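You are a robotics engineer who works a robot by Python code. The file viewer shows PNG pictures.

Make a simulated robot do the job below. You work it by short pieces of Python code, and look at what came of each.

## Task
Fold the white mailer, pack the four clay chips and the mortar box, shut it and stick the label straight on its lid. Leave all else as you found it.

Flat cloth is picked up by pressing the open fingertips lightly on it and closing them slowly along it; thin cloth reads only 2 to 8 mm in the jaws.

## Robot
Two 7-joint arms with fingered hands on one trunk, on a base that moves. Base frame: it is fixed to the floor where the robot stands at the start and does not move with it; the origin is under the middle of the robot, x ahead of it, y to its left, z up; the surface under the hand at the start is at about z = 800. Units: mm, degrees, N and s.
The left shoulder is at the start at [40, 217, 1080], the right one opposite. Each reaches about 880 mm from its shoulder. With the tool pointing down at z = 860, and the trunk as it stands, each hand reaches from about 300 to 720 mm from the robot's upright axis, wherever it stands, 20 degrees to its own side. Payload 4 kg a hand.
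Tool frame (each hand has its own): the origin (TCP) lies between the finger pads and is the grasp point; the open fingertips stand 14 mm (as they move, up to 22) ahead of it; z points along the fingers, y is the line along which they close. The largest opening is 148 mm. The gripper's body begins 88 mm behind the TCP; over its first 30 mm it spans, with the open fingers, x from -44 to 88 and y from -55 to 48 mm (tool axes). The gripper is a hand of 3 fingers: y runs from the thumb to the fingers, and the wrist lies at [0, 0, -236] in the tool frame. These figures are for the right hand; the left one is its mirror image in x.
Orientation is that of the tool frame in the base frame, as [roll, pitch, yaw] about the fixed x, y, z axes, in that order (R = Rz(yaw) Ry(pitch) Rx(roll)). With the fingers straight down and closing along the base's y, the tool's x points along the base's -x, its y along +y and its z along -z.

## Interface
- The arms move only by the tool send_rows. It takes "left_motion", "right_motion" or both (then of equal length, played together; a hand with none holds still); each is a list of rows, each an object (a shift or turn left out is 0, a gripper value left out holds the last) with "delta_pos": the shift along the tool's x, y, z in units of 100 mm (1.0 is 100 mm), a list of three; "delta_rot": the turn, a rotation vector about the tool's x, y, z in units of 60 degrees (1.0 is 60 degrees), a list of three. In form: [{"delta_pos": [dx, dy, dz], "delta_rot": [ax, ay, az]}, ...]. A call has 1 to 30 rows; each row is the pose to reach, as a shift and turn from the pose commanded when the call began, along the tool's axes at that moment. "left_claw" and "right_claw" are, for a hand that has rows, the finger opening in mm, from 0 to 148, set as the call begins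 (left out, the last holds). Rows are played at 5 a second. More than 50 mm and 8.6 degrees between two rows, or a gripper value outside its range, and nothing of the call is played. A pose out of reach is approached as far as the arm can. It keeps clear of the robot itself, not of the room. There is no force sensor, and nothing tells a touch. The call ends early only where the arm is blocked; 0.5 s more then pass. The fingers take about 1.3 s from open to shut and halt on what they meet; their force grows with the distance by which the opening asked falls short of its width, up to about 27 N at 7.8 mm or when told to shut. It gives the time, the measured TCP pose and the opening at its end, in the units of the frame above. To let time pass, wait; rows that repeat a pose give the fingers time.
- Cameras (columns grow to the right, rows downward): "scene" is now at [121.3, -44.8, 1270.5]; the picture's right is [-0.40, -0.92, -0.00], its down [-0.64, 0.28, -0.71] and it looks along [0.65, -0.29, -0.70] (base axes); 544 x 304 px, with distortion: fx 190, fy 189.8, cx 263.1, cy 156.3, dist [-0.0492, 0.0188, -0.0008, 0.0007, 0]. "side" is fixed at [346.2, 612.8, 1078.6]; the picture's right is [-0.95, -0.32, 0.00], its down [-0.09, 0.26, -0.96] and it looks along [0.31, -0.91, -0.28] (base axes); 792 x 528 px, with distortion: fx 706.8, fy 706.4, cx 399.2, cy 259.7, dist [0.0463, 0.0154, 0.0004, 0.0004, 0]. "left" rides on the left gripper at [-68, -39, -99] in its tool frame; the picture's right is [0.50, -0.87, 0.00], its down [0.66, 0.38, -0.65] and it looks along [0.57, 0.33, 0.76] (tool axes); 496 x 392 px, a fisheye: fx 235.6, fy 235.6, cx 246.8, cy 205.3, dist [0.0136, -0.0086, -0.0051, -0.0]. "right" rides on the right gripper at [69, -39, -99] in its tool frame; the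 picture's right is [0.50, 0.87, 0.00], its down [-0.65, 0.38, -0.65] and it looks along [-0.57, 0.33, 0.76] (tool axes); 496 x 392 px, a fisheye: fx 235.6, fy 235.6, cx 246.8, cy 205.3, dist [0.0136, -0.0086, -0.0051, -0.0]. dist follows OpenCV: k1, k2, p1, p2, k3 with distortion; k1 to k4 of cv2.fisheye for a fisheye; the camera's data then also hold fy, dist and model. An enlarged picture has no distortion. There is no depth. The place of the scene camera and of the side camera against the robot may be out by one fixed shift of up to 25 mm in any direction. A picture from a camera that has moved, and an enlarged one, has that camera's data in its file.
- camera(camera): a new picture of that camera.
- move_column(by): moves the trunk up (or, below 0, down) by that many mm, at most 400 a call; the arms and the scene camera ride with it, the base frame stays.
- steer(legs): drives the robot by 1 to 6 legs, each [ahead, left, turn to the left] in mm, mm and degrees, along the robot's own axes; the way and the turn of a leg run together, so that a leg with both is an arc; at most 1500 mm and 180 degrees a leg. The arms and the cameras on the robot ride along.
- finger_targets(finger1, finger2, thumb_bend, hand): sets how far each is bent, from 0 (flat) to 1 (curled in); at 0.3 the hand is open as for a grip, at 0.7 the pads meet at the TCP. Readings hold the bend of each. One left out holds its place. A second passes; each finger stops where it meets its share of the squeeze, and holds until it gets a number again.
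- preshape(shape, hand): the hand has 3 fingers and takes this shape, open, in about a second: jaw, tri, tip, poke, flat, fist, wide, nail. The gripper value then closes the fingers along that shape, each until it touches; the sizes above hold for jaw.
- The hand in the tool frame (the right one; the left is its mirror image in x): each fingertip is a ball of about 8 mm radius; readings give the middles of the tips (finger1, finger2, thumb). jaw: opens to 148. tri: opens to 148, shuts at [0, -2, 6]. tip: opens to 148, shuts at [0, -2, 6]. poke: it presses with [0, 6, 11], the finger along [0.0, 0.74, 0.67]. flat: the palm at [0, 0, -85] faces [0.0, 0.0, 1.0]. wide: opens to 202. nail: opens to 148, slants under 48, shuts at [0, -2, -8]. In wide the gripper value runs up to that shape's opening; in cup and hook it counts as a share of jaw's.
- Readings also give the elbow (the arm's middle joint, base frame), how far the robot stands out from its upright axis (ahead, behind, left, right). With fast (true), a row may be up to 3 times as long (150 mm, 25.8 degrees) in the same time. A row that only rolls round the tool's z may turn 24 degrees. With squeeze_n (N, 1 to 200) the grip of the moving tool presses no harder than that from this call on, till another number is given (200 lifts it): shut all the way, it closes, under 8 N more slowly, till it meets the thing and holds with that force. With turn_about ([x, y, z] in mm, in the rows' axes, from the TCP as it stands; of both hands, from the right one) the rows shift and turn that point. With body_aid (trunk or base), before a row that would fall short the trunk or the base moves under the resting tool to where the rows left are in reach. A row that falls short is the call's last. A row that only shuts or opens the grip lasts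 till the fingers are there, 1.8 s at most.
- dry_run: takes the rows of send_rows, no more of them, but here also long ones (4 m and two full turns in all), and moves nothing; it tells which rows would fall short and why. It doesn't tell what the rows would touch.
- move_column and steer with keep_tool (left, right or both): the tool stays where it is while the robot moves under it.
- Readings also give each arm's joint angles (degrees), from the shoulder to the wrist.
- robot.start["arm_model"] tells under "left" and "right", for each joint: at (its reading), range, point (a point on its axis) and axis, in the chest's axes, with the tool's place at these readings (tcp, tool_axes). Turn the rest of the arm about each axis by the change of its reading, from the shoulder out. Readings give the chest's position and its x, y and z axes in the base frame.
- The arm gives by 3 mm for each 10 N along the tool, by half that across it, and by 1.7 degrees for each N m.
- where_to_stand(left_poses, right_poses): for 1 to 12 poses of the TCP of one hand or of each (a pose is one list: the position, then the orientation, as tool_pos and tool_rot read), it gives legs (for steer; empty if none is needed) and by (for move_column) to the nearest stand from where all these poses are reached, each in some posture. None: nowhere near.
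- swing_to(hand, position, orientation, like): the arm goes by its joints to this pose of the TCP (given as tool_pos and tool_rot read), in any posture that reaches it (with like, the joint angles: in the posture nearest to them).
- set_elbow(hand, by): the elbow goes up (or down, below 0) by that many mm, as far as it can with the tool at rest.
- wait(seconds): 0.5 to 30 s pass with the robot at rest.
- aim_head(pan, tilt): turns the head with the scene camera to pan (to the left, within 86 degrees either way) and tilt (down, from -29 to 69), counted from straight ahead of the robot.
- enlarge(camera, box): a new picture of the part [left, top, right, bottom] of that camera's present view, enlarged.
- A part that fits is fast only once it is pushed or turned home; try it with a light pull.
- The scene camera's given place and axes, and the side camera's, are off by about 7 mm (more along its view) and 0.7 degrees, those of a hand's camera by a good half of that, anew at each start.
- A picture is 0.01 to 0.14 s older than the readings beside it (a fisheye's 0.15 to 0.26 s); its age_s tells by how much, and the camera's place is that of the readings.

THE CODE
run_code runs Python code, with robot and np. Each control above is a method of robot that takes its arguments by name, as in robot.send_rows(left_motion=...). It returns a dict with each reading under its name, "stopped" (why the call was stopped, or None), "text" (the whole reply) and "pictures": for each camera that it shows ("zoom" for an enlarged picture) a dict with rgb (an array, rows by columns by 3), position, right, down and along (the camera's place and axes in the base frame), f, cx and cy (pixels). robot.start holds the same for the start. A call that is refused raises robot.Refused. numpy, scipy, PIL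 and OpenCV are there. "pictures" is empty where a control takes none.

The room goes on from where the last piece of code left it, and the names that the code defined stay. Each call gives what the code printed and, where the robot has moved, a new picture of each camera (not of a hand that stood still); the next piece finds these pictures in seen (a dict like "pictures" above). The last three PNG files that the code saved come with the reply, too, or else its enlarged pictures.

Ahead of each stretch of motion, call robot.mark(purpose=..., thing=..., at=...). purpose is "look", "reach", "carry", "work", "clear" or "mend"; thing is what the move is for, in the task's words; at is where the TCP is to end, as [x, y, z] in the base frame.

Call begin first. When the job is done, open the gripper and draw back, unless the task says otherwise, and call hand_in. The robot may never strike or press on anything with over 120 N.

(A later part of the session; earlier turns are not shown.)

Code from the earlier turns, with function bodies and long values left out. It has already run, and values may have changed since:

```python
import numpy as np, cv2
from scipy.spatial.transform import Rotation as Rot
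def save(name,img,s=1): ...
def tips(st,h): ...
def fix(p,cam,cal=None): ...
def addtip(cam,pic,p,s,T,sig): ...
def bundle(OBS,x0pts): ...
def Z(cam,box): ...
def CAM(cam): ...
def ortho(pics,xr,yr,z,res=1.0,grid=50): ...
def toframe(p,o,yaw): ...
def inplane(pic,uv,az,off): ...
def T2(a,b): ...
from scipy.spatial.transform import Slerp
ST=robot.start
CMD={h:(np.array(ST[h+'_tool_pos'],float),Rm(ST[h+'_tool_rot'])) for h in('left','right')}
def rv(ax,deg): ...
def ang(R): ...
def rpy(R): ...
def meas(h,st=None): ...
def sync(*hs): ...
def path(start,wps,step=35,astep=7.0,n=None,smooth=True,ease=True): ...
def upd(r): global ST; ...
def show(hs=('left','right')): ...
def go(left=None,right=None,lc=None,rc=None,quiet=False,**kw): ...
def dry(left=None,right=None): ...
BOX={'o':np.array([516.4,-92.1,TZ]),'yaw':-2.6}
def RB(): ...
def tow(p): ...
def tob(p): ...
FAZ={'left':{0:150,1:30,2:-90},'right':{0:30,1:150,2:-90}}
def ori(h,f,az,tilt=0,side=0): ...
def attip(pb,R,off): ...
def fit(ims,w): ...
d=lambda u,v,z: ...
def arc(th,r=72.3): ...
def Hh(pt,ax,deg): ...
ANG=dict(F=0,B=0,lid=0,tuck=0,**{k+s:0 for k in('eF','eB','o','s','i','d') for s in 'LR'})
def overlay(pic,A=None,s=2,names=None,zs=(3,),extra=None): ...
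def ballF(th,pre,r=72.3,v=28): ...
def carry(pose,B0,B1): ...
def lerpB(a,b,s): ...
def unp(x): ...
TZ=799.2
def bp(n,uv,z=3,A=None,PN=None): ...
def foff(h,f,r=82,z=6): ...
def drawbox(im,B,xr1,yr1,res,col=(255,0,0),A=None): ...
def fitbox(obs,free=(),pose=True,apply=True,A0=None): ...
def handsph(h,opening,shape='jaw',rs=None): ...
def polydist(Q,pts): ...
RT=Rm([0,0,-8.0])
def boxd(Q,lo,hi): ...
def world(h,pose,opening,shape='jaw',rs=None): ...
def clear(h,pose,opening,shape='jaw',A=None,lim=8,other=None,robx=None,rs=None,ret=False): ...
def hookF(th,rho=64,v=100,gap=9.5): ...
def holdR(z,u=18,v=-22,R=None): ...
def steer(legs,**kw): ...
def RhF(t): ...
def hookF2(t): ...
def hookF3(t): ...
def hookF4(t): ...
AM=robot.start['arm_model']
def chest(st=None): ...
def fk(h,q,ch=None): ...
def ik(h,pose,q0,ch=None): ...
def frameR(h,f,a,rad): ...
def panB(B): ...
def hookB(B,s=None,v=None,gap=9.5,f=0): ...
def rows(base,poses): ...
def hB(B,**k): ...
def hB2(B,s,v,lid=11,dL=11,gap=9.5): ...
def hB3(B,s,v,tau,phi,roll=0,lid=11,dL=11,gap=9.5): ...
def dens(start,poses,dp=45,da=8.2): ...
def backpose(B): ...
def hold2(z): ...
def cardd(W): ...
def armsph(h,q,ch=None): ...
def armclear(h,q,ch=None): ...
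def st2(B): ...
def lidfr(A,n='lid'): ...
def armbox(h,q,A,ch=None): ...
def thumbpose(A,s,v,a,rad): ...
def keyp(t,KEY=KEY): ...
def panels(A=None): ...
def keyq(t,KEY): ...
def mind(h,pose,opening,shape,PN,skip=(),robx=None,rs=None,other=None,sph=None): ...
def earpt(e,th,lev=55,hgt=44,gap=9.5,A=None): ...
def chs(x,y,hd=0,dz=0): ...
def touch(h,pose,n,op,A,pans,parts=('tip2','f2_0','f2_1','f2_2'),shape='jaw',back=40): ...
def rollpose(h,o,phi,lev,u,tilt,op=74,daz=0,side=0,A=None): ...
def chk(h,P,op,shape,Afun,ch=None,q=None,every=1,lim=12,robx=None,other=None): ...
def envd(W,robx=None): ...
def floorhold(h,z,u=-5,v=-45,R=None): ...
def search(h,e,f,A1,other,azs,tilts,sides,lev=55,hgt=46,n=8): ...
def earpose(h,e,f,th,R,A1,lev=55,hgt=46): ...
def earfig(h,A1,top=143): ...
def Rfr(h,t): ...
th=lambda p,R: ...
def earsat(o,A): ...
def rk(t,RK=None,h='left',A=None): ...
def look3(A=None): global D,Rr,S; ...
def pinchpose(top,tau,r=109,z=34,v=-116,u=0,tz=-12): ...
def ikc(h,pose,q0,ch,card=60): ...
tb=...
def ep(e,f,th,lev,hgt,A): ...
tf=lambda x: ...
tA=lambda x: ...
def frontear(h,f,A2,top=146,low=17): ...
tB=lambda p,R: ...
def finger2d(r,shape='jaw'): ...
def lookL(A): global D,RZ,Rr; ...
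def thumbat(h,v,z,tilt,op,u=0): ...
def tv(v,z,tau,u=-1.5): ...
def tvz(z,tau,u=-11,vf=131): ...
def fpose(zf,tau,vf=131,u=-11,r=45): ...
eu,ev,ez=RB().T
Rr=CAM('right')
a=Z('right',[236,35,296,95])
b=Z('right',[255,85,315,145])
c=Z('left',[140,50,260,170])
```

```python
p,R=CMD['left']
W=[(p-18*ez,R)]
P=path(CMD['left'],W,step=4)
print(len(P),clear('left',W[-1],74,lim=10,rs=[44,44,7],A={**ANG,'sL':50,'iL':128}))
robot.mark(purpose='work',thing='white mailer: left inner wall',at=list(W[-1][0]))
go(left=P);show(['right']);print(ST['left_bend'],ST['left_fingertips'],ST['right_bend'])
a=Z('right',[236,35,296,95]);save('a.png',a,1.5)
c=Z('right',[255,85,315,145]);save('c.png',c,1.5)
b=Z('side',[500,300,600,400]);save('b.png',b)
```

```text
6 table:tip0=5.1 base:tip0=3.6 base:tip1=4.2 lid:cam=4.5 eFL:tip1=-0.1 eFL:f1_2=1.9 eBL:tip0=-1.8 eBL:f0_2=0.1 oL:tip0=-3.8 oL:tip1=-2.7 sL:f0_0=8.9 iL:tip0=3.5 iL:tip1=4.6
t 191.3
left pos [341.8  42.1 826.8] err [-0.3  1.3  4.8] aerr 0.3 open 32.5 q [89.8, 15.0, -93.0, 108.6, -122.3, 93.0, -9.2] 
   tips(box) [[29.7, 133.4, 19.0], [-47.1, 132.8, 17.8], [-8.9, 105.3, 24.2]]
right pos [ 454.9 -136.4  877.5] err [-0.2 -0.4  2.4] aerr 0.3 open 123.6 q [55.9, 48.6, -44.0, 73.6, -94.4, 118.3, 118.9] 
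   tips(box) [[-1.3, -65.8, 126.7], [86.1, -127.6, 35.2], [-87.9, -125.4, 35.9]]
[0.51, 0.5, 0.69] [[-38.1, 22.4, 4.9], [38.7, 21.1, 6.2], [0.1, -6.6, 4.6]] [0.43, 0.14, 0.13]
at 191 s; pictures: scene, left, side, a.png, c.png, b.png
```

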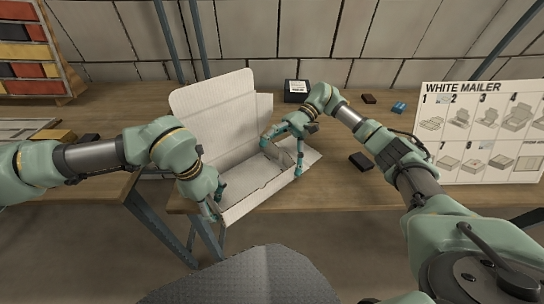

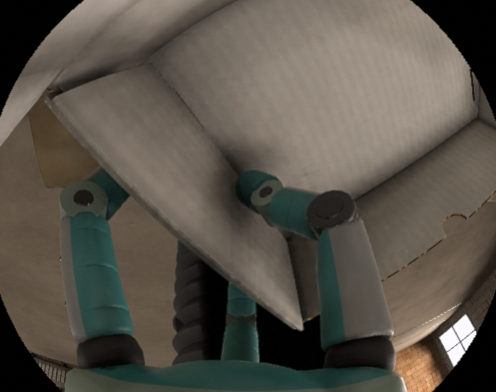

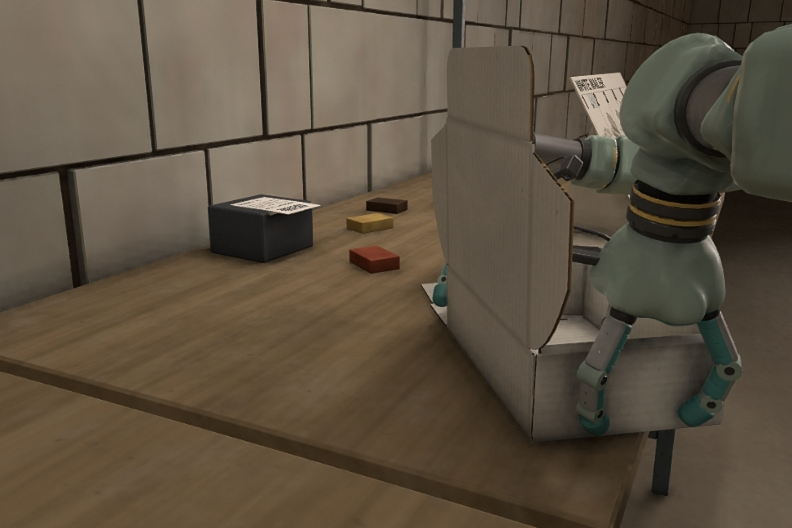

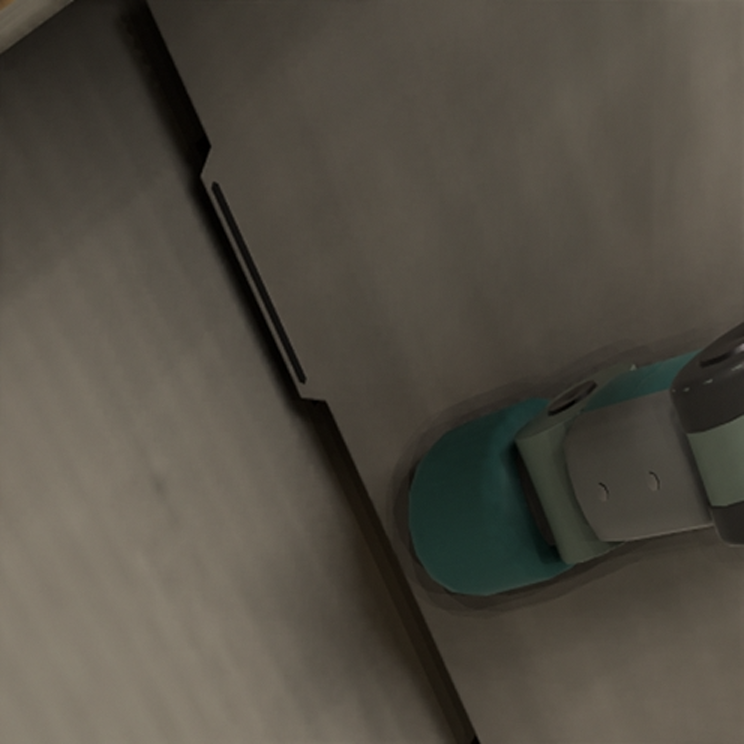

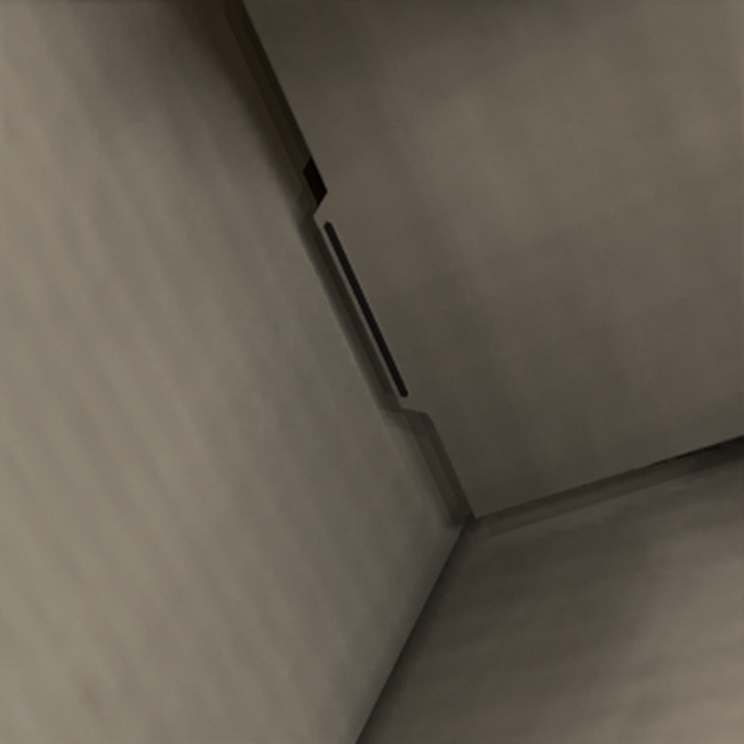

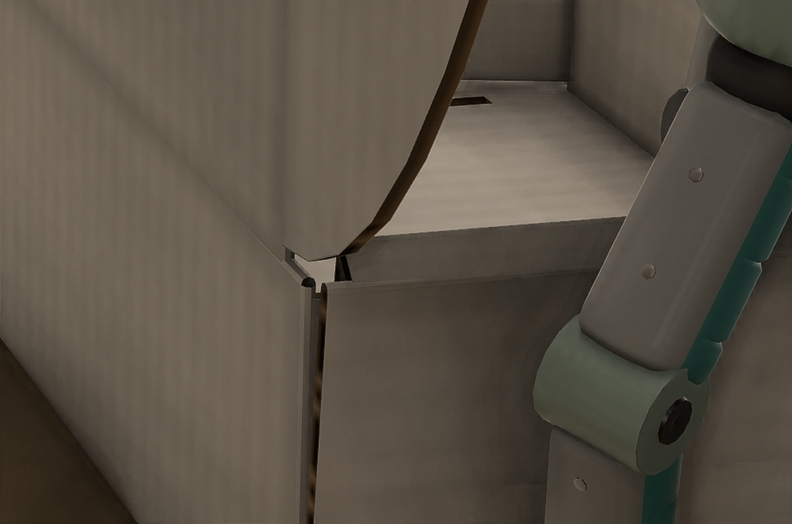

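```python
robot.mark(purpose='work',thing='white mailer: left inner wall',at=list(CMD['left'][0]))
r=upd(robot.finger_targets(finger1=0.62,finger2=0.62,thumb_bend=0.85,hand='left'))
print(ST['left_bend'],ST['left_fingertips'],ST['right_bend']);show()
def tabs():
    global ta,tb,tc
    ta=Z('right',[236,35,296,95]);save('a.png',ta,1.5)
    tc=Z('right',[255,85,315,145]);save('c.png',tc,1.5)
    tb=Z('side',[500,300,600,400]);save('b.png',tb)
tabs()
```

```text
[0.51, 0.52, 0.71] [[-33.7, 24.4, 8.1], [33.0, 22.7, 7.5], [-0.5, -2.2, 0.4]] [0.43, 0.14, 0.13]
left pos [341.   43.  826.6] err [-1.1  2.2  4.6] aerr 0.4 open 28.4 q [89.7, 14.9, -93.2, 108.4, -122.3, 92.9, -9.4] 
   tips(box) [[25.1, 136.0, 15.3], [-41.6, 135.3, 16.2], [-8.5, 111.5, 27.4]]
right pos [ 455.  -136.   877.8] err [-0.1  0.   2.7] aerr 0.2 open 123.0 q [55.9, 48.5, -43.9, 73.8, -94.4, 118.2, 119.1] 
   tips(box) [[-1.2, -65.5, 127.0], [85.9, -127.9, 37.0], [-87.6, -124.5, 36.7]]
at 192 s; pictures: scene, left, side, a.png, c.png, b.png
```

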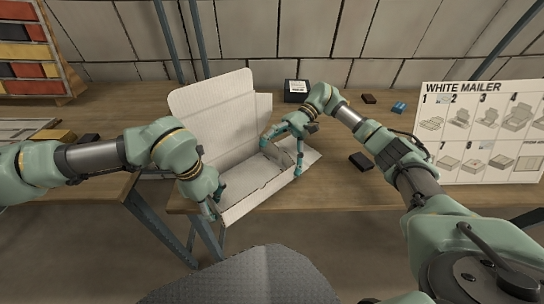

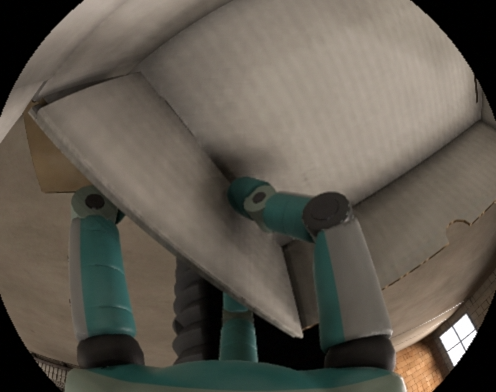

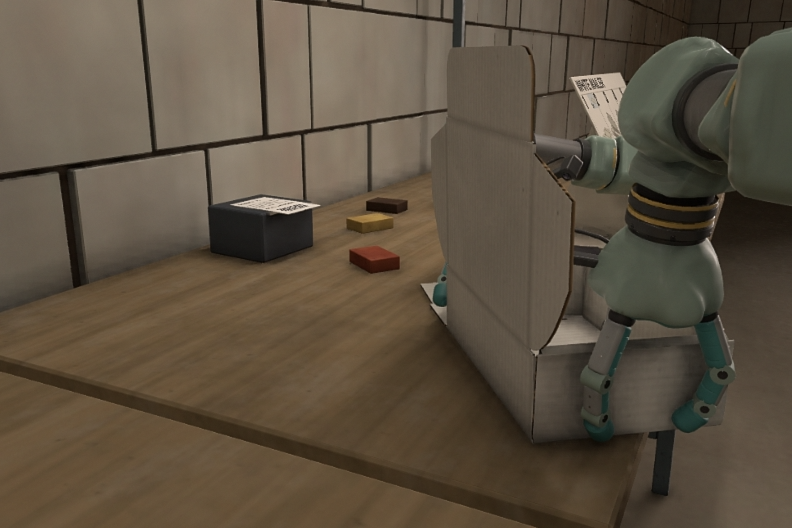

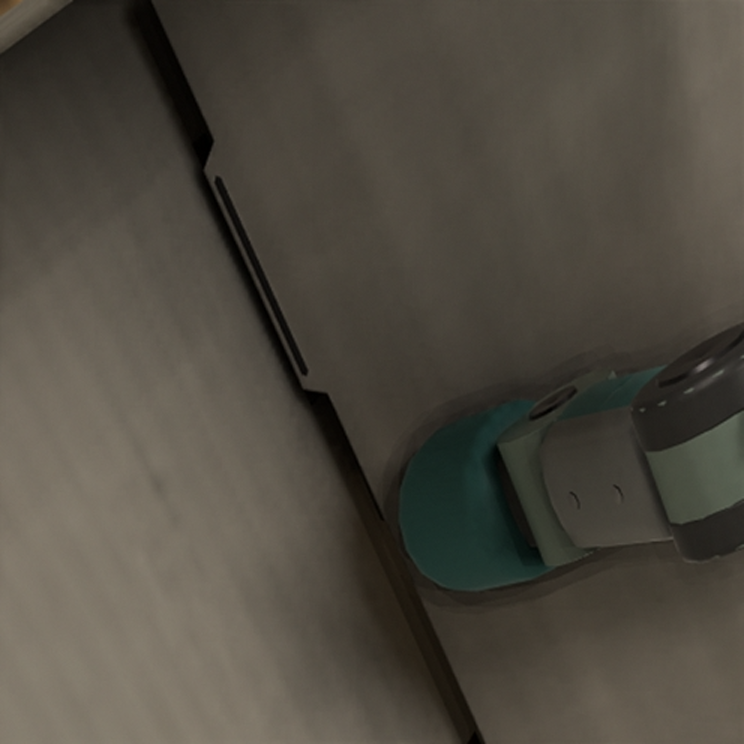

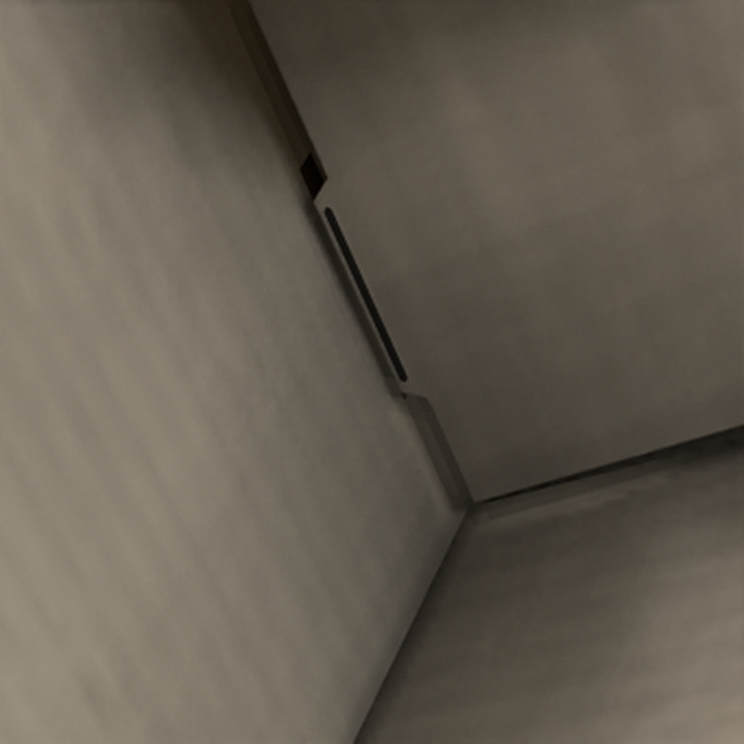

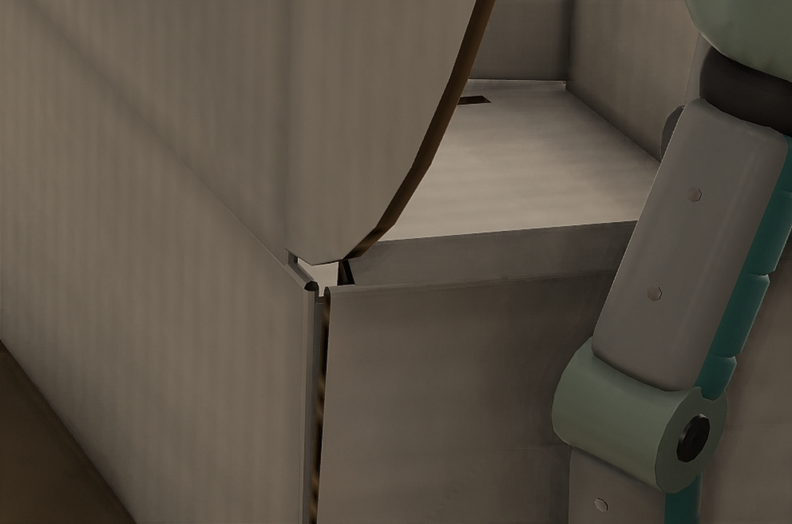

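```python
print(FAZ)
lookL({**ANG,'sL':48,'iL':134,'F':90,'B':89})
```

```text
{'left': {0: 150, 1: 30, 2: -90}, 'right': {0: 30, 1: 150, 2: -90}}
at 192 s; pictures: c.png, b.png, a.png
```

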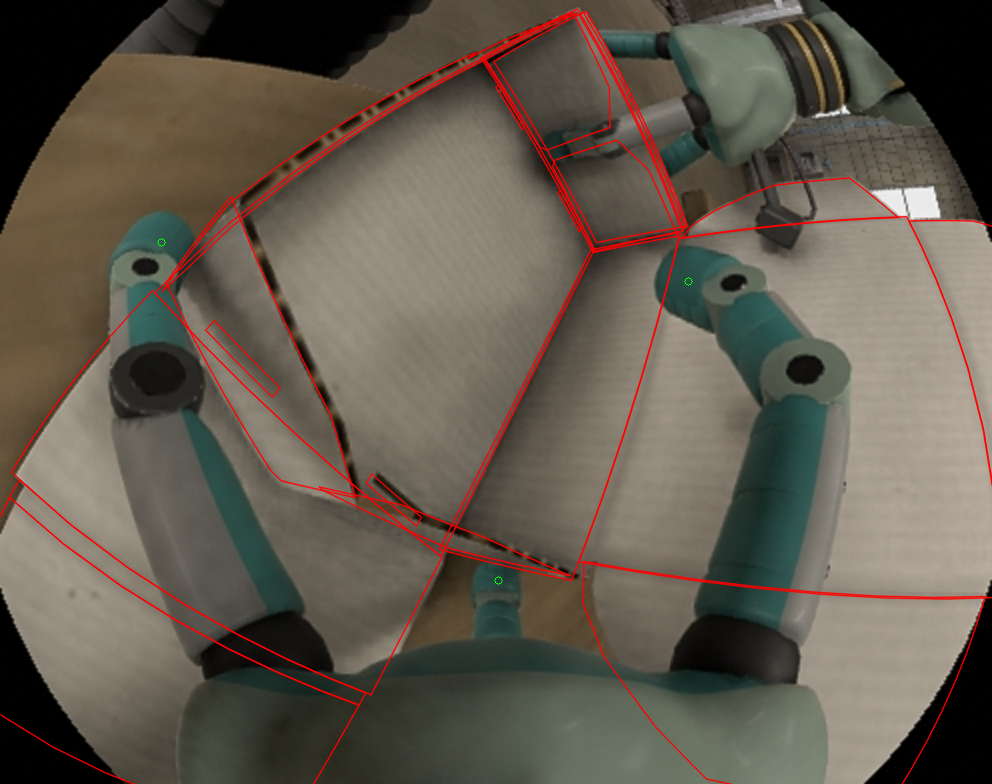

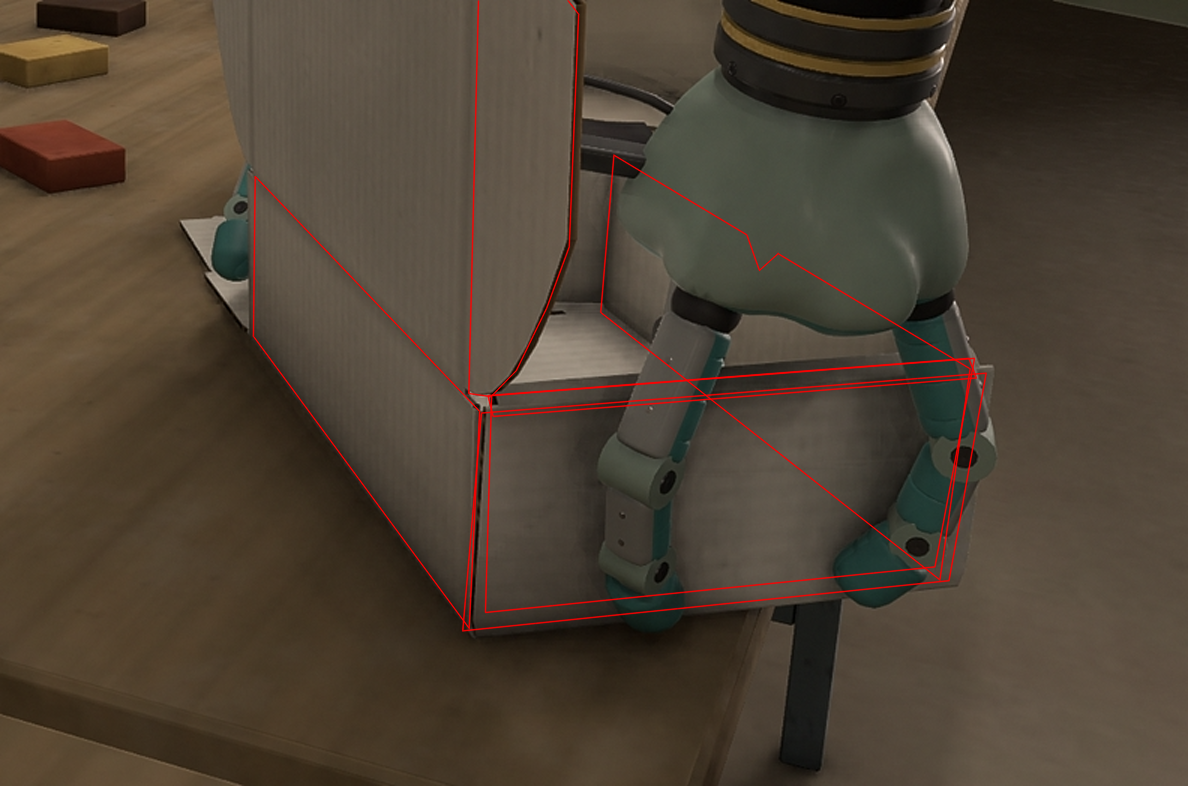

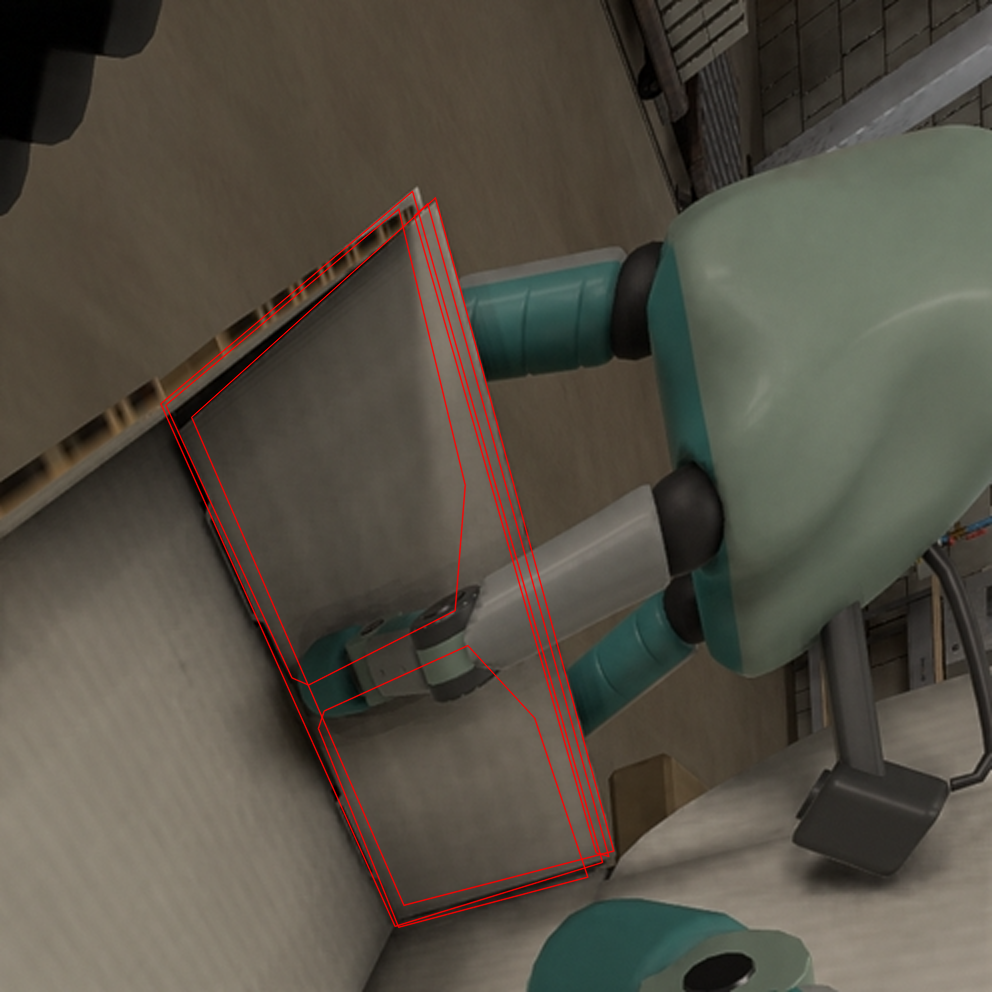

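```python
ANG.update(sL=48,iL=134,F=90,B=89,oL=88)
lw=world('left',meas('left'),0,rs=[42,42,4])
PN=panels(ANG)
print('ridge',bp('iL',(0,203.5),0),bp('sL',(0,203.5),0),bp('iL',(0,203.5),3))
rng=np.random.default_rng(0);res=[]
for f in [0]:
  for op in [60,90,120,148]:
    sph=handsph('right',op)
    for u in [-72,-64,-56,-45]:
      for az in [75,90,105,120,135]:
        for tilt in [-15,-25,-35,-45]:
          for side in [-20,-10,0,10,20]:
            R=ori('right',f,az,tilt,side);ps=attip([u,121,86],R,foff('right',f,op/2+8))
            C,r,nm=sph;W=ps[0]+C@R.T
            dh=(np.linalg.norm(W[:,None]-lw[0],axis=2)-lw[1]-r[:,None]).min()
            if dh<5: continue
            sk=[(p,x) for p in['sL','iL','oL','eFL','F'] for x in['tip%d'%f,'f%d_2'%f]]
            m=mind('right',ps,op,'jaw',PN,skip=sk,sph=sph)
            j=finger2d(op/2+8);a=np.radians(FAZ['right'][f]);e=np.array([np.cos(a),np.sin(a),0])
            d=R@(e*(j[3][0]-j[0][0])+[0,0,j[3][1]-j[0][1]]);slant=np.degrees(np.arccos(-d[2]/np.linalg.norm(d)))
            res.append((min(dh,m[0]),round(dh,1),m,op,u,az,tilt,side,round(slant)))
res.sort(key=lambda x:-x[0])
for x in res[:14]: print(x)
print()
for u in [-64,-56,-45]:
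    for x in [y for y in res if y[4]==u][:6]: print(x)
```

```text
ridge [  0.  121.4  78.7] [  0.  124.   79.8] [  0.  124.4  78.7]
(np.float64(16.829325139193337), np.float64(16.8), (25.7, 'iL', 'f0_1'), 90, -72, 75, -15, 20, 31)
(np.float64(16.829325139193337), np.float64(16.8), (25.2, 'belly', 'cam'), 90, -72, 75, -25, 20, 40)
(np.float64(16.829325139193337), np.float64(16.8), (26.7, 'sL', 'f0_1'), 90, -72, 75, -35, 10, 46)
(np.float64(16.829325139193337), np.float64(16.8), (24.5, 'F', 'tip2'), 90, -72, 75, -35, 20, 48)
(np.float64(16.829325139193337), np.float64(16.8), (18.7, 'F', 'tip2'), 90, -72, 75, -45, 20, 57)
(np.float64(16.829325139193337), np.float64(16.8), (17.2, 'F', 'tip2'), 90, -72, 90, -15, 20, 31)
(np.float64(16.829325139193337), np.float64(16.8), (18.3, 'F', 'tip2'), 90, -72, 90, -35, 10, 46)
(np.float64(16.829325139193337), np.float64(16.8), (26.7, 'iL', 'f0_1'), 120, -72, 75, -25, 10, 44)
(np.float64(16.829325139193337), np.float64(16.8), (25.5, 'iL', 'f0_1'), 120, -72, 75, -25, 20, 47)
(np.float64(16.829325139193337), np.float64(16.8), (25.2, 'sL', 'f0_1'), 120, -72, 75, -35, 20, 56)
(np.float64(16.829325139193337), np.float64(16.8), (26.1, 'iL', 'f0_1'), 120, -72, 90, -15, 20, 38)
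(np.float64(16.829325139193337), np.float64(16.8), (27.2, 'sL', 'f0_1'), 120, -72, 90, -25, 10, 44)
(np.float64(16.829325139193337), np.float64(16.8), (21.6, 'F', 'tip2'), 120, -72, 90, -25, 20, 47)
(np.float64(16.829325139193337), np.float64(16.8), (23.5, 'F', 'palm'), 120, -72, 90, -35, 10, 54)

(np.float64(13.418032275444414), np.float64(13.4), (16.5, 'F', 'tip2'), 90, -64, 75, -35, 20, 48)
(np.float64(13.418032275444414), np.float64(13.4), (15.0, 'F', 'palm'), 90, -64, 75, -45, 10, 55)
(np.float64(13.418032275444414), np.float64(13.4), (25.1, 'iL', 'f0_1'), 120, -64, 75, -25, 20, 47)
(np.float64(13.418032275444414), np.float64(13.4), (24.7, 'iL', 'f0_1'), 120, -64, 75, -35, 20, 56)
(np.float64(13.418032275444414), np.float64(13.4), (13.7, 'F', 'tip2'), 120, -64, 90, -25, 20, 47)
(np.float64(13.418032275444414), np.float64(13.4), (26.3, 'sL', 'f0_1'), 148, -64, 75, -15, 10, 42)
(np.float64(11.817840540020473), np.float64(11.8), (20.8, 'F', 'tip2'), 120, -56, 75, -35, 20, 56)
(np.float64(11.817840540020473), np.float64(11.8), (24.4, 'iL', 'f0_1'), 148, -56, 75, -25, 20, 53)
(np.float64(11.817840540020473), np.float64(11.8), (17.7, 'base', 'tip1'), 148, -56, 75, -35, 10, 61)
(np.float64(11.817840540020473), np.float64(11.8), (20.6, 'table', 'f2_2'), 148, -56, 75, -35, 20, 63)
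(np.float64(11.232545182767701), np.float64(11.2), (24.7, 'sL', 'f0_1'), 148, -56, 75, -15, 20, 44)
(np.float64(10.17354351621917), np.float64(10.2), (25.8, 'sL', 'f0_1'), 148, -56, 75, -25, 10, 51)
(np.float64(9.179451215394906), np.float64(9.2), (12.0, 'table', 'f2_2'), 148, -45, 75, -35, 20, 63)
(np.float64(7.210887475209091), np.float64(7.2), (16.2, 'F', 'palm'), 148, -45, 75, -35, 10, 61)
(np.float64(5.503574901697778), np.float64(5.5), (18.3, 'table', 'tip2'), 148, -45, 75, -25, 20, 53)
(4.4, np.float64(5.9), (4.4, 'base', 'tip1'), 148, -45, 75, -35, 0, 61)
(-1.8, np.float64(6.8), (-1.8, 'F', 'palm'), 120, -45, 75, -45, 20, 65)
(-2.7, np.float64(5.7), (-2.7, 'F', 'f2_0'), 148, -45, 90, -35, 10, 61)
at 192 s; pictures: none, as the robot has not moved
```

```python
B0=dict(o=BOX['o'].copy(),yaw=float(BOX['yaw']));B1=dict(o=np.array([440,-55,TZ]),yaw=-2.0)
l0=(CMD['left'][0]+4*ez,CMD['left'][1]);r0=(CMD['right'][0]+3*ez,CMD['right'][1])
ql,qr=ST['left_joint angles'],ST['right_joint angles'];ch=chest()
for s in np.linspace(0,1,5):
    Bs=lerpB(B0,B1,s);ql,el=ik('left',carry(l0,B0,Bs),ql,ch);qr,er=ik('right',carry(r0,B0,Bs),qr,ch)
    print(s,ql.round(),round(el,1),armclear('left',ql,ch),qr.round(),round(er,1),armclear('right',qr,ch))
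BOX.update(B1)
def ontable(p): return ((p-[351.6,181.5,0])@RT)[:2].round()
print('corners',[ontable(tow([a,b,0])).tolist() for a in(-84,84) for b in(127,-127)])
def presspose(z,u=-70,v=122,op=90,az=82,tilt=-17,side=18): return attip([u,v,z],ori('right',0,az,tilt,side),foff('right',0,op/2+8))
lw1=world('left',carry(CMD['left'],B0,B1),0,rs=[42,42,4])
for z in[110,88,76]:
    ps=presspose(z);q,e=ik('right',ps,qr,ch);print(z,q.round(),round(e,1),armclear('right',q,ch),clear('right',ps,90,lim=20,other=lw1[:2]))
Wl,rl=armsph('left',ql,ch);Wr,rr=armsph('right',q,ch);print('arms',(np.linalg.norm(Wl[:,None]-Wr,axis=2)-rl[:,None]-rr).min())
BOX.update(B0)
```

```text
0.0 [  89.   15.  -93.  107. -122.   93.  -10.] 0.0 {'card': 566, 'other': 141, 'table': 204} [ 56.  48. -45.  72. -95. 119. 118.] 0.0 {'card': 58, 'other': 506, 'table': 76}
0.25 [  90.   14.  -94.  101. -118.   91.  -23.] 0.0 {'card': 573, 'other': 140, 'table': 204} [ 49.  52. -37.  81. -91. 109. 130.] 0.0 {'card': 50, 'other': 529, 'table': 62}
0.5 [  90.   13.  -95.   94. -115.   90.  -38.] 0.0 {'card': 577, 'other': 140, 'table': 204} [ 41.  55. -29.  89. -89.  99. 142.] 0.0 {'card': 39, 'other': 547, 'table': 52}
0.75 [  91.   11.  -95.   86. -111.   90.  -52.] 0.0 {'card': 579, 'other': 140, 'table': 204} [ 33.  57. -22.  98. -88.  89. 153.] 0.0 {'card': 39, 'other': 560, 'table': 48}
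1.0 [  91.    8.  -96.   77. -108.   91.  -67.] 0.0 {'card': 580, 'other': 141, 'table': 204} [ 25.  59. -16. 106. -90.  79. 165.] 0.0 {'card': 49, 'other': 567, 'table': 51}
corners [[24.0, -104.0], [50.0, -357.0], [191.0, -87.0], [217.0, -339.0]]
110 [  64.   26.  -42.  118. -164.  148.  172.] 66.8 {'card': 169, 'other': 361, 'table': 72} hand:f0_2=6.3 hand:tip0=7.1
88 [  59.   26.  -41.  118. -164.  144.  172.] 68.8 {'card': 161, 'other': 351, 'table': 49} F:tip0=8.4 F:f0_2=12.3 eFL:tip0=6.7 eFL:f0_2=12.6 oL:tip0=5.4 oL:f0_2=11 sL:tip0=-0.2 sL:f0_2=5.8 iL:tip0=-0.2 iL:f0_2=5.8 hand:f0_2=12.2 hand:f0_1=13.2
76 [  57.   26.  -41.  118. -164.  142.  172.] 69.7 {'card': 157, 'other': 346, 'table': 38} F:tip0=1.9 F:f0_2=2.2 eFL:tip0=-5.2 eFL:f0_2=0.7 oL:tip0=-3.6 oL:f0_2=-0.3 sL:tip0=-6.9 sL:f0_2=-6.1 iL:tip0=-8.6 iL:f0_2=-6.1 hand:tip0=12.5 hand:f0_2=13
arms 82.1245790327861
at 192 s; pictures: none, as the robot has not moved
```

```python
B1=dict(o=np.array([450,-40,TZ]),yaw=8.0)
BOX.update(B1);lw1=world('left',carry(meas('left'),B0,B1),0,rs=[42,42,4]);PN=panels(ANG)
res=[];f=2
for op in [60,75,90,110]:
    sph=handsph('right',op)
    for u in [-72,-66]:
      for az in [45,60,75,90,105]:
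        for tilt in [-5,-15,-25]:
          for side in [0,10,20,28]:
            R=ori('right',f,az,tilt,side);ps=attip([u,122,86],R,foff('right',f,op/2+8))
            C,r,nm=sph;W=ps[0]+C@R.T
            dh=(np.linalg.norm(W[:,None]-lw1[0],axis=2)-lw1[1]-r[:,None]).min()
            if dh<10: continue
            sk=[(p,x) for p in['sL','iL','oL','eFL','F'] for x in['tip%d'%f,'f%d_2'%f]]
            m=mind('right',(ps[0]-6*ez,R),op,'jaw',PN,skip=sk,sph=sph)
            if m[0]<10: continue
            j=finger2d(op/2+8);a=np.radians(FAZ['right'][f]);e=np.array([np.cos(a),np.sin(a),0])
            d=R@(e*(j[3][0]-j[0][0])+[0,0,j[3][1]-j[0][1]]);slant=np.degrees(np.arccos(-d[2]/np.linalg.norm(d)))
            q,er=ik('right',ps,[70,35,-70,110,-120,100,60],ch)
            res.append((round(slant),round(dh,1),m,op,u,az,tilt,side,q.round(),round(er,1)))
res.sort(key=lambda x:x[0])
for x in res[:16]: print(x)
print(AM['right']['range'])
BOX.update(B0)
```

```text
(23, np.float64(10.7), (20.9, 'sL', 'f2_1'), 75, -72, 75, -15, 10, array([  95.,   31.,  -91.,  125., -130.,   95.,   -2.]), np.float64(0.0))
(23, np.float64(11.7), (21.0, 'iL', 'f2_1'), 110, -72, 75, -5, 10, array([ 100.,   27.,  -95.,  122., -126.,  103.,   -6.]), np.float64(0.0))
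(25, np.float64(10.1), (11.3, 'F', 'tip0'), 90, -72, 45, -5, 20, array([ 105.,   12., -100.,  121., -131.,  114.,   30.]), np.float64(0.0))
(27, np.float64(11.9), (21.0, 'iL', 'f2_1'), 90, -72, 75, -15, 10, array([  95.,   32.,  -91.,  126., -130.,   95.,   -3.]), np.float64(0.0))
(27, np.float64(11.4), (20.9, 'sL', 'f2_1'), 90, -72, 90, -15, 10, array([  93.,   35.,  -90.,  121., -125.,   91.,  -23.]), np.float64(0.0))
(28, np.float64(11.5), (20.9, 'iL', 'f2_1'), 60, -72, 75, -25, 10, array([  89.,   36.,  -88.,  129., -134.,   87.,   -0.]), np.float64(0.0))
(28, np.float64(15.4), (19.9, 'iL', 'f2_1'), 75, -72, 75, -15, 20, array([ 100.,   28.,  -98.,  131., -140.,   97.,    6.]), np.float64(0.0))
(28, np.float64(10.0), (19.8, 'sL', 'f2_1'), 75, -66, 75, -15, 20, array([ 100.,   28.,  -98.,  130., -140.,   96.,    5.]), np.float64(0.0))
(28, np.float64(13.1), (15.8, 'F', 'tip0'), 110, -72, 45, -5, 20, array([ 105.,   13., -100.,  123., -131.,  115.,   32.]), np.float64(0.0))
(28, np.float64(12.4), (19.9, 'iL', 'f2_1'), 110, -72, 75, -5, 20, array([ 105.,   23., -101.,  128., -134.,  103.,    4.]), np.float64(0.0))
(30, np.float64(11.2), (13.1, 'F', 'tip0'), 75, -72, 45, -5, 28, array([ 108.,    6., -105.,  119., -133.,  117.,   33.]), np.float64(0.0))
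(31, np.float64(13.4), (16.9, 'F', 'tip0'), 90, -72, 45, -5, 28, array([ 108.,    7., -105.,  121., -133.,  117.,   34.]), np.float64(0.0))
(31, np.float64(14.3), (13.1, 'F', 'tip0'), 90, -72, 60, -5, 28, array([ 109.,   12., -106.,  127., -137.,  111.,   24.]), np.float64(0.0))
(31, np.float64(10.0), (19.1, 'iL', 'f2_1'), 90, -72, 75, -5, 28, array([ 108.,   18., -107.,  131., -141.,  105.,   12.]), np.float64(0.0))
(31, np.float64(16.0), (19.8, 'sL', 'f2_1'), 90, -72, 75, -15, 20, array([ 100.,   29.,  -99.,  132., -141.,   97.,    6.]), np.float64(0.0))
(31, np.float64(12.5), (17.2, 'F', 'tip1'), 90, -72, 90, -15, 20, array([  97.,   34.,  -96.,  129., -136.,   89.,  -13.]), np.float64(0.0))
[[-66.0, 170.0], [-23.0, 147.0], [-147.0, 147.0], [2.0, 144.0], [-164.0, 164.0], [-164.0, 164.0], [-172.0, 172.0]]
at 192 s; pictures: none, as the robot has not moved
```

```python
def presspose(z,u=-71,v=122,op=75,az=75,tilt=-15,side=18): return attip([u,v,z],ori('right',2,az,tilt,side),foff('right',2,op/2+8))
BOX.update(B0);eu,ev,ez=RB().T
pA=(CMD['right'][0]-42*ev+8*ez,CMD['right'][1])
PA=path(CMD['right'],[pA],step=18)
BOX.update(B1);pre=presspose(106,u=-74,v=118)
sl=Slerp([0,1],Rot.from_matrix([pA[1],pre[1]]));print(ang(pA[1].T@pre[1]))
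W=[(tow([-50,-135,135]),sl(0.3).as_matrix()),(tow([-75,-40,150]),sl(0.68).as_matrix()),(tow([-88,45,135]),sl(0.95).as_matrix()),pre]
PB=path(pA,W,step=35,astep=7.5);n=len(PB);print(n)
l0=(CMD['left'][0],CMD['left'][1])
def sB(i): 
    s=min(1,(i+1)/(n*0.6));return s-np.sin(2*np.pi*s)/(2*np.pi)*0.6
PL=[];qr=ST['right_joint angles']
for i,ps in enumerate(PB):
    Bs=lerpB(B0,B1,sB(i));BOX.update(Bs)
    lp=carry((l0[0]+ez*min(5,2.5*(i+1)),l0[1]),B0,Bs);PL.append(lp)
    lw=world('left',lp,0,rs=[42,42,4]);qr,e=ik('right',ps,qr,ch)
    print(i,tob(ps[0]).round(),qr.round(),round(e,1),armclear('right',qr,ch)['card'],armbox('right',qr,ANG,ch),clear('right',ps,75 if i>1 else 150,lim=22,other=lw[:2]))
BOX.update(B0)
print(dry(left=[CMD['left']]*len(PA)+PL,right=PA+PB) if len(PA)+n<=30 else 'long')
```

```text
146.37016035432936
25
0 [  -7. -139.   90.] [ 59.  51. -46.  67. -95. 123. 114.] 0.0 50 (141, 'dR') F:tip2=16.5 F:f2_2=21.8 eFR:tip2=15.8 eFR:f2_2=20.4 eBR:tip1=20.9
1 [ -12. -137.   96.] [ 56.  53. -42.  72. -93. 120. 122.] 0.0 42 (146, 'dR') F:tip2=12 F:f2_2=16.9 eFR:tip2=12.7 eFR:f2_2=17.5 eBR:tip1=20.4
2 [ -18. -135.  102.] [ 53.  55. -39.  76. -91. 115. 131.] 0.0 36 (151, 'dR') F:tip2=16.3 F:f2_2=16.8 eFR:tip2=4.3 eFR:f2_2=8.6 eBR:tip1=7.1 eBR:f1_2=12
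3 [ -24. -133.  109.] [ 50.  57. -35.  81. -89. 111. 139.] 0.0 32 (156, 'dR') F:tip2=14.5 F:f2_2=15.6 eFR:tip2=11.1 eFR:f2_2=14 eBR:tip1=12.8 eBR:f1_2=16.2
4 [ -30. -131.  115.] [ 46.  59. -31.  86. -87. 106. 148.] 0.0 32 (161, 'dR') F:tip2=17.9 F:f2_2=19.5 eFR:tip2=18.7 eFR:tip1=20.5 eBR:tip1=19.7
5 [ -36. -129.  122.] [ 43.  61. -28.  92. -85. 101. 158.] 0.0 36 (168, 'dR') eFR:tip1=21.5
6 [ -43. -128.  128.] [ 39.  63. -24.  97. -84.  96. 168.] 0.0 44 (174, 'dR') 
7 [ -49. -127.  133.] [ 67.  76. -68. 102. -60.  72. 172.] 0.3 66 (182, 'dR') 
8 [ -55. -126.  136.] [ 122.   77. -132.  108.  -42.   56.  172.] 0.3 85 (190, 'dR') 
9 [ -59. -122.  140.] [ 133.   75. -147.  110.  -33.   50.  172.] 12.6 92 (189, 'dR') 
10 [ -62. -113.  143.] [ 131.   75. -147.  111.  -27.   46.  172.] 32.0 92 (182, 'dR') 
11 [ -65. -100.  145.] [ 128.   75. -147.  114.  -18.   38.  172.] 50.2 100 (171, 'iR') 
12 [-67. -84. 147.] [ 131.   77. -134.  130.  116.  -36.   96.] 0.2 157 (205, 'F') 
13 [-70. -67. 149.] [ 132.   72. -134.  134.  100.  -36.  122.] 0.0 166 (205, 'F') 
14 [-73. -51. 150.] [ 131.   67. -132.  138.   88.  -39.  146.] 0.0 177 (206, 'F') 
15 [-76. -36. 150.] [ 131.   62. -130.  140.   83.  -44.  166.] 0.0 174 (211, 'F') 
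16 [-79. -22. 149.] [ 124.   60. -120.  139.   90.  -52.  172.] 10.2 159 (209, 'tuck') 
17 [-83.  -9. 148.] [ 145.   43. -147.  136.   92.  -30.  172.] 22.4 256 (196, 'tuck') 
18 [-86.   4. 146.] [ 145.   37. -147.  133.  102.  -29.  172.] 29.9 283 (188, 'tuck') 
19 [-88.  16. 143.] [ 145.   30. -147.  130.  111.  -29.  172.] 35.0 311 (182, 'tuck') 
20 [-89.  28. 140.] [ 146.   25. -147.  128.  119.  -29.  172.] 38.3 337 (177, 'tuck') 
21 [-89.  39. 137.] [ 145.   20. -147.  125.  126.  -30.  172.] 40.2 360 (172, 'tuck') 
22 [-87.  50. 132.] [ 145.   16. -147.  123.  132.  -30.  172.] 41.5 377 (166, 'tuck') 
23 [-86.  61. 118.] [ 142.   13. -147.  120.  136.  -30.  172.] 44.6 386 (154, 'tuck') hand:tip2=17.2 hand:f2_2=17.9
24 [-84.  74. 100.] [ 140.   10. -147.  117.  139.  -30.  172.] 48.1 391 (141, 'tuck') sL:tip2=18.1 iL:tip2=18.1 hand:f2_2=12 hand:cam=14.1
right hand would fall short: row 14, 15, 16, 17, 18, 19, 20, 21, 22, 23, 24, 25, 26, 27, 28 (row 14: joint 5, 6, 7 at its end (1 is at the shoulder); short by 5.0 mm and 3.0 degrees; the last pose is in reach with the trunk moved by 50.0 mm; with body_aid the robot looks for a place from which the rows are in reach)
left fingertips at the last pose, as now bent (base frame): [[457.0, 96.0, 816.0], [388.0, 87.0, 816.0], [425.0, 68.0, 827.0]]
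right fingertips at the last pose, as now bent (base frame): [[405.0, -11.0, 903.0], [270.0, -18.0, 866.0], [358.0, 118.0, 929.0]]
{'stopped': None, 'text': 'right hand would fall short: row 14, 15, 16, 17, 18, 19, 20, 21, 22, 23, 24, 25, 26, 27, 28 (row 14: joint 5, 6, 7 at its end (1 is at the shoulder); short by 5.0 mm and 3.0 degrees; the last pose is in reach with the trunk moved by 50.0 mm; with body_aid the robot looks for a place from which the rows are in reach)\nleft fingertips at the last pose, as now bent (base frame): [[457.0, 96.0, 816.0], [388.0, 87.0, 816.0], [425.0, 68.0, 827.0]]\nright fingertips at the last pose, as now bent (base frame): [[405.0, -11.0, 903.0], [270.0, -18.0, 866.0], [358.0, 118.0, 929.0]]', 'right hand would fall short': 'row 14, 15, 16, 17, 18, 19, 20, 21, 22, 23, 24, 25, 26, 27, 28 (row 14: joint 5, 6, 7 at its end (1 is at the shoulder); short by 5.0 mm and 3.0 degrees; the last pose is in reach with the trunk moved by 50.0 mm; with body_aid the robot looks for a place from which the rows are in reach)', 'left fingertips at the last pose, as now bent (base frame)': [[457.0, 96.0, 816.0], [388.0, 87.0, 816.0], [425.0, 68.0, 827.0]], 'right fingertips at the last pose, as now bent (base frame)': [[405.0, -11.0, 903.0], [270.0, -18.0, 866.0], [358.0, 118.0, 929.0]], 'pictures': {}}
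at 192 s; pictures: scene, side
```

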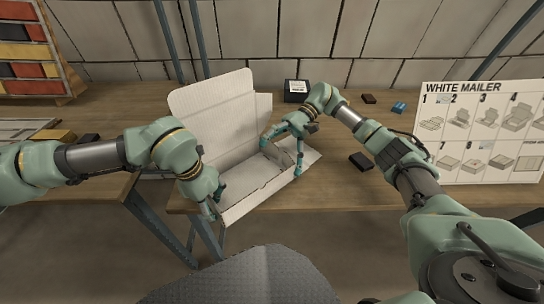

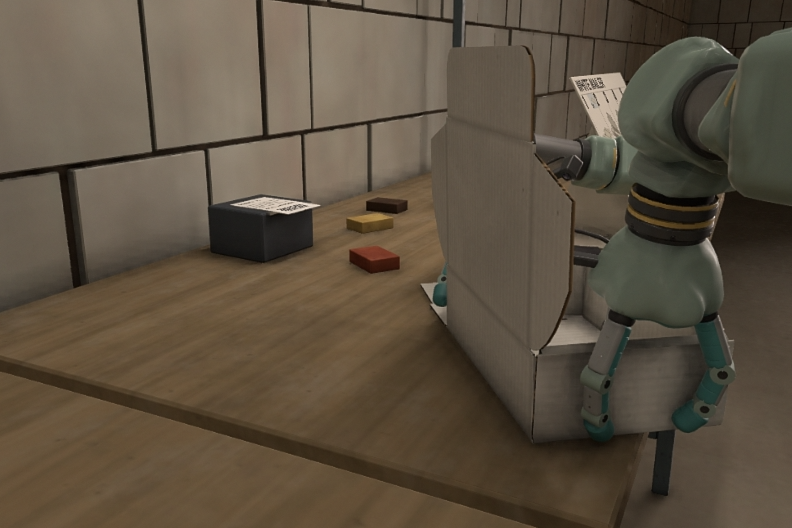

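```python
def presspose(z,u=-71,v=122,op=75,az=75,tilt=-15,side=18): return attip([u,v,z],ori('right',1,az,tilt,side),foff('right',1,op/2+8))
BOX.update(B0);eu,ev,ez=RB().T
pA=(CMD['right'][0]-45*ev+12*ez,CMD['right'][1])
PA=path(CMD['right'],[pA],step=18)
BOX.update(B1);pre=presspose(104,u=-75,v=117)
sl=Slerp([0,1],Rot.from_matrix([pA[1],pre[1]]));print(ang(pA[1].T@pre[1]))
W=[(tow([-45,-135,150]),sl(0.25).as_matrix()),(tow([-70,-40,155]),sl(0.65).as_matrix()),(tow([-88,45,135]),sl(0.95).as_matrix()),pre]
PB=path(pA,W,step=35,astep=7.5);n=len(PB);print(n)
PL=[];qr=ST['right_joint angles']
for i,ps in enumerate(PB):
    Bs=lerpB(B0,B1,sB(i));BOX.update(Bs)
    lp=carry((l0[0]+ez*min(5,2.5*(i+1)),l0[1]),B0,Bs);PL.append(lp)
    lw=world('left',lp,0,rs=[42,42,4]);qr,e=ik('right',ps,qr,ch)
    print(i,tob(ps[0]).round(),qr.round(),round(e,1),armclear('right',qr,ch)['card'],armbox('right',qr,ANG,ch),clear('right',ps,75 if i>1 else 150,lim=22,other=lw[:2]))
for z in [88,76]: print(clear('right',presspose(z),75,lim=22,other=lw[:2]))
BOX.update(B0)
dry(left=[CMD['left']]*len(PA)+PL,right=PA+PB);
```

```text
113.16040044793728
20
0 [  -9. -140.  100.] [ 63.  51. -50.  66. -98. 128. 106.] 0.0 57 (133, 'dR') eBR:tip1=17.1 eBR:f1_2=21.7
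1 [ -17. -137.  112.] [ 64.  52. -50.  70. -98. 128. 106.] 0.0 56 (129, 'dR') eBR:tip1=11.6 eBR:f1_2=17.6 dR:tip1=17 dR:f1_2=17.2
2 [ -25. -133.  124.] [ 66.  53. -50.  74. -99. 128. 106.] 0.0 57 (126, 'dR') 
3 [ -33. -130.  136.] [  67.   55.  -50.   78. -100.  128.  105.] 0.0 60 (124, 'dR') 
4 [ -41. -127.  146.] [  69.   56.  -50.   83. -102.  128.  104.] 0.0 63 (124, 'dR') 
5 [ -48. -126.  150.] [  70.   56.  -51.   87. -103.  128.  103.] 0.0 65 (125, 'dR') 
6 [ -54. -121.  152.] [  72.   57.  -51.   91. -105.  128.  101.] 0.0 67 (124, 'dR') 
7 [ -57. -111.  153.] [  73.   56.  -52.   96. -108.  127.  101.] 0.0 68 (119, 'tuck') 
8 [-60. -96. 154.] [  75.   54.  -52.  101. -110.  125.  101.] 0.0 70 (105, 'tuck') 
9 [-63. -76. 154.] [  77.   52.  -54.  105. -114.  124.  102.] 0.0 74 (99, 'tuck') 
10 [-66. -56. 155.] [  79.   49.  -55.  110. -117.  124.  102.] 0.0 81 (104, 'tuck') 
11 [-70. -38. 155.] [  81.   47.  -57.  114. -121.  123.  103.] 0.0 90 (118, 'tuck') 
12 [-75. -21. 154.] [  82.   44.  -59.  118. -124.  123.  104.] 0.0 100 (136, 'tuck') 
13 [-81.  -4. 151.] [  84.   42.  -61.  122. -128.  122.  104.] 0.0 112 (152, 'tuck') 
14 [-85.  11. 147.] [  85.   39.  -64.  125. -132.  122.  105.] 0.0 125 (163, 'tuck') 
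15 [-88.  26. 143.] [  87.   37.  -67.  128. -136.  122.  106.] 0.0 138 (165, 'tuck') 
16 [-88.  39. 138.] [  88.   34.  -69.  129. -139.  122.  106.] 0.0 151 (159, 'tuck') 
17 [-88.  50. 131.] [  88.   32.  -72.  130. -142.  121.  106.] 0.0 163 (151, 'dR') hand:tip1=18.9 hand:f1_2=20.5
18 [-86.  62. 116.] [  87.   30.  -74.  131. -146.  121.  107.] 0.0 172 (141, 'dR') hand:f1_2=14.7 hand:tip1=15
19 [-85.  73.  98.] [  86.   29.  -77.  131. -150.  120.  107.] 0.0 180 (133, 'dR') F:tip1=20.9 sL:tip1=16.4 sL:f1_2=21.9 iL:tip1=16.4 iL:f1_2=21.9 hand:f1_2=13.6 hand:f1_1=17.2
F:tip1=7.7 F:f1_2=12 eFL:tip1=6.6 eFL:f1_2=12.5 oL:tip1=5.4 oL:f1_2=10.6 sL:tip1=-0.2 sL:f1_2=5.8 iL:tip1=-0.2 iL:f1_2=5.8 hand:f1_1=13.2 hand:f1_2=13.6
F:tip1=1 F:f1_2=1.8 eFL:tip1=-5.3 eFL:f1_2=0.7 oL:tip1=-3.6 oL:f1_2=-1 sL:tip1=-6.9 sL:f1_2=-6.1 iL:tip1=-8.6 iL:f1_2=-6.1 hand:f1_2=11.4 hand:tip1=12.5
every row is in reach
left fingertips at the last pose, as now bent (base frame): [[457.0, 96.0, 816.0], [388.0, 87.0, 816.0], [425.0, 68.0, 827.0]]
right fingertips at the last pose, as now bent (base frame): [[308.0, -1.0, 870.0], [357.0, 117.0, 928.0], [433.0, -39.0, 917.0]]
at 192 s; pictures: scene, side
```

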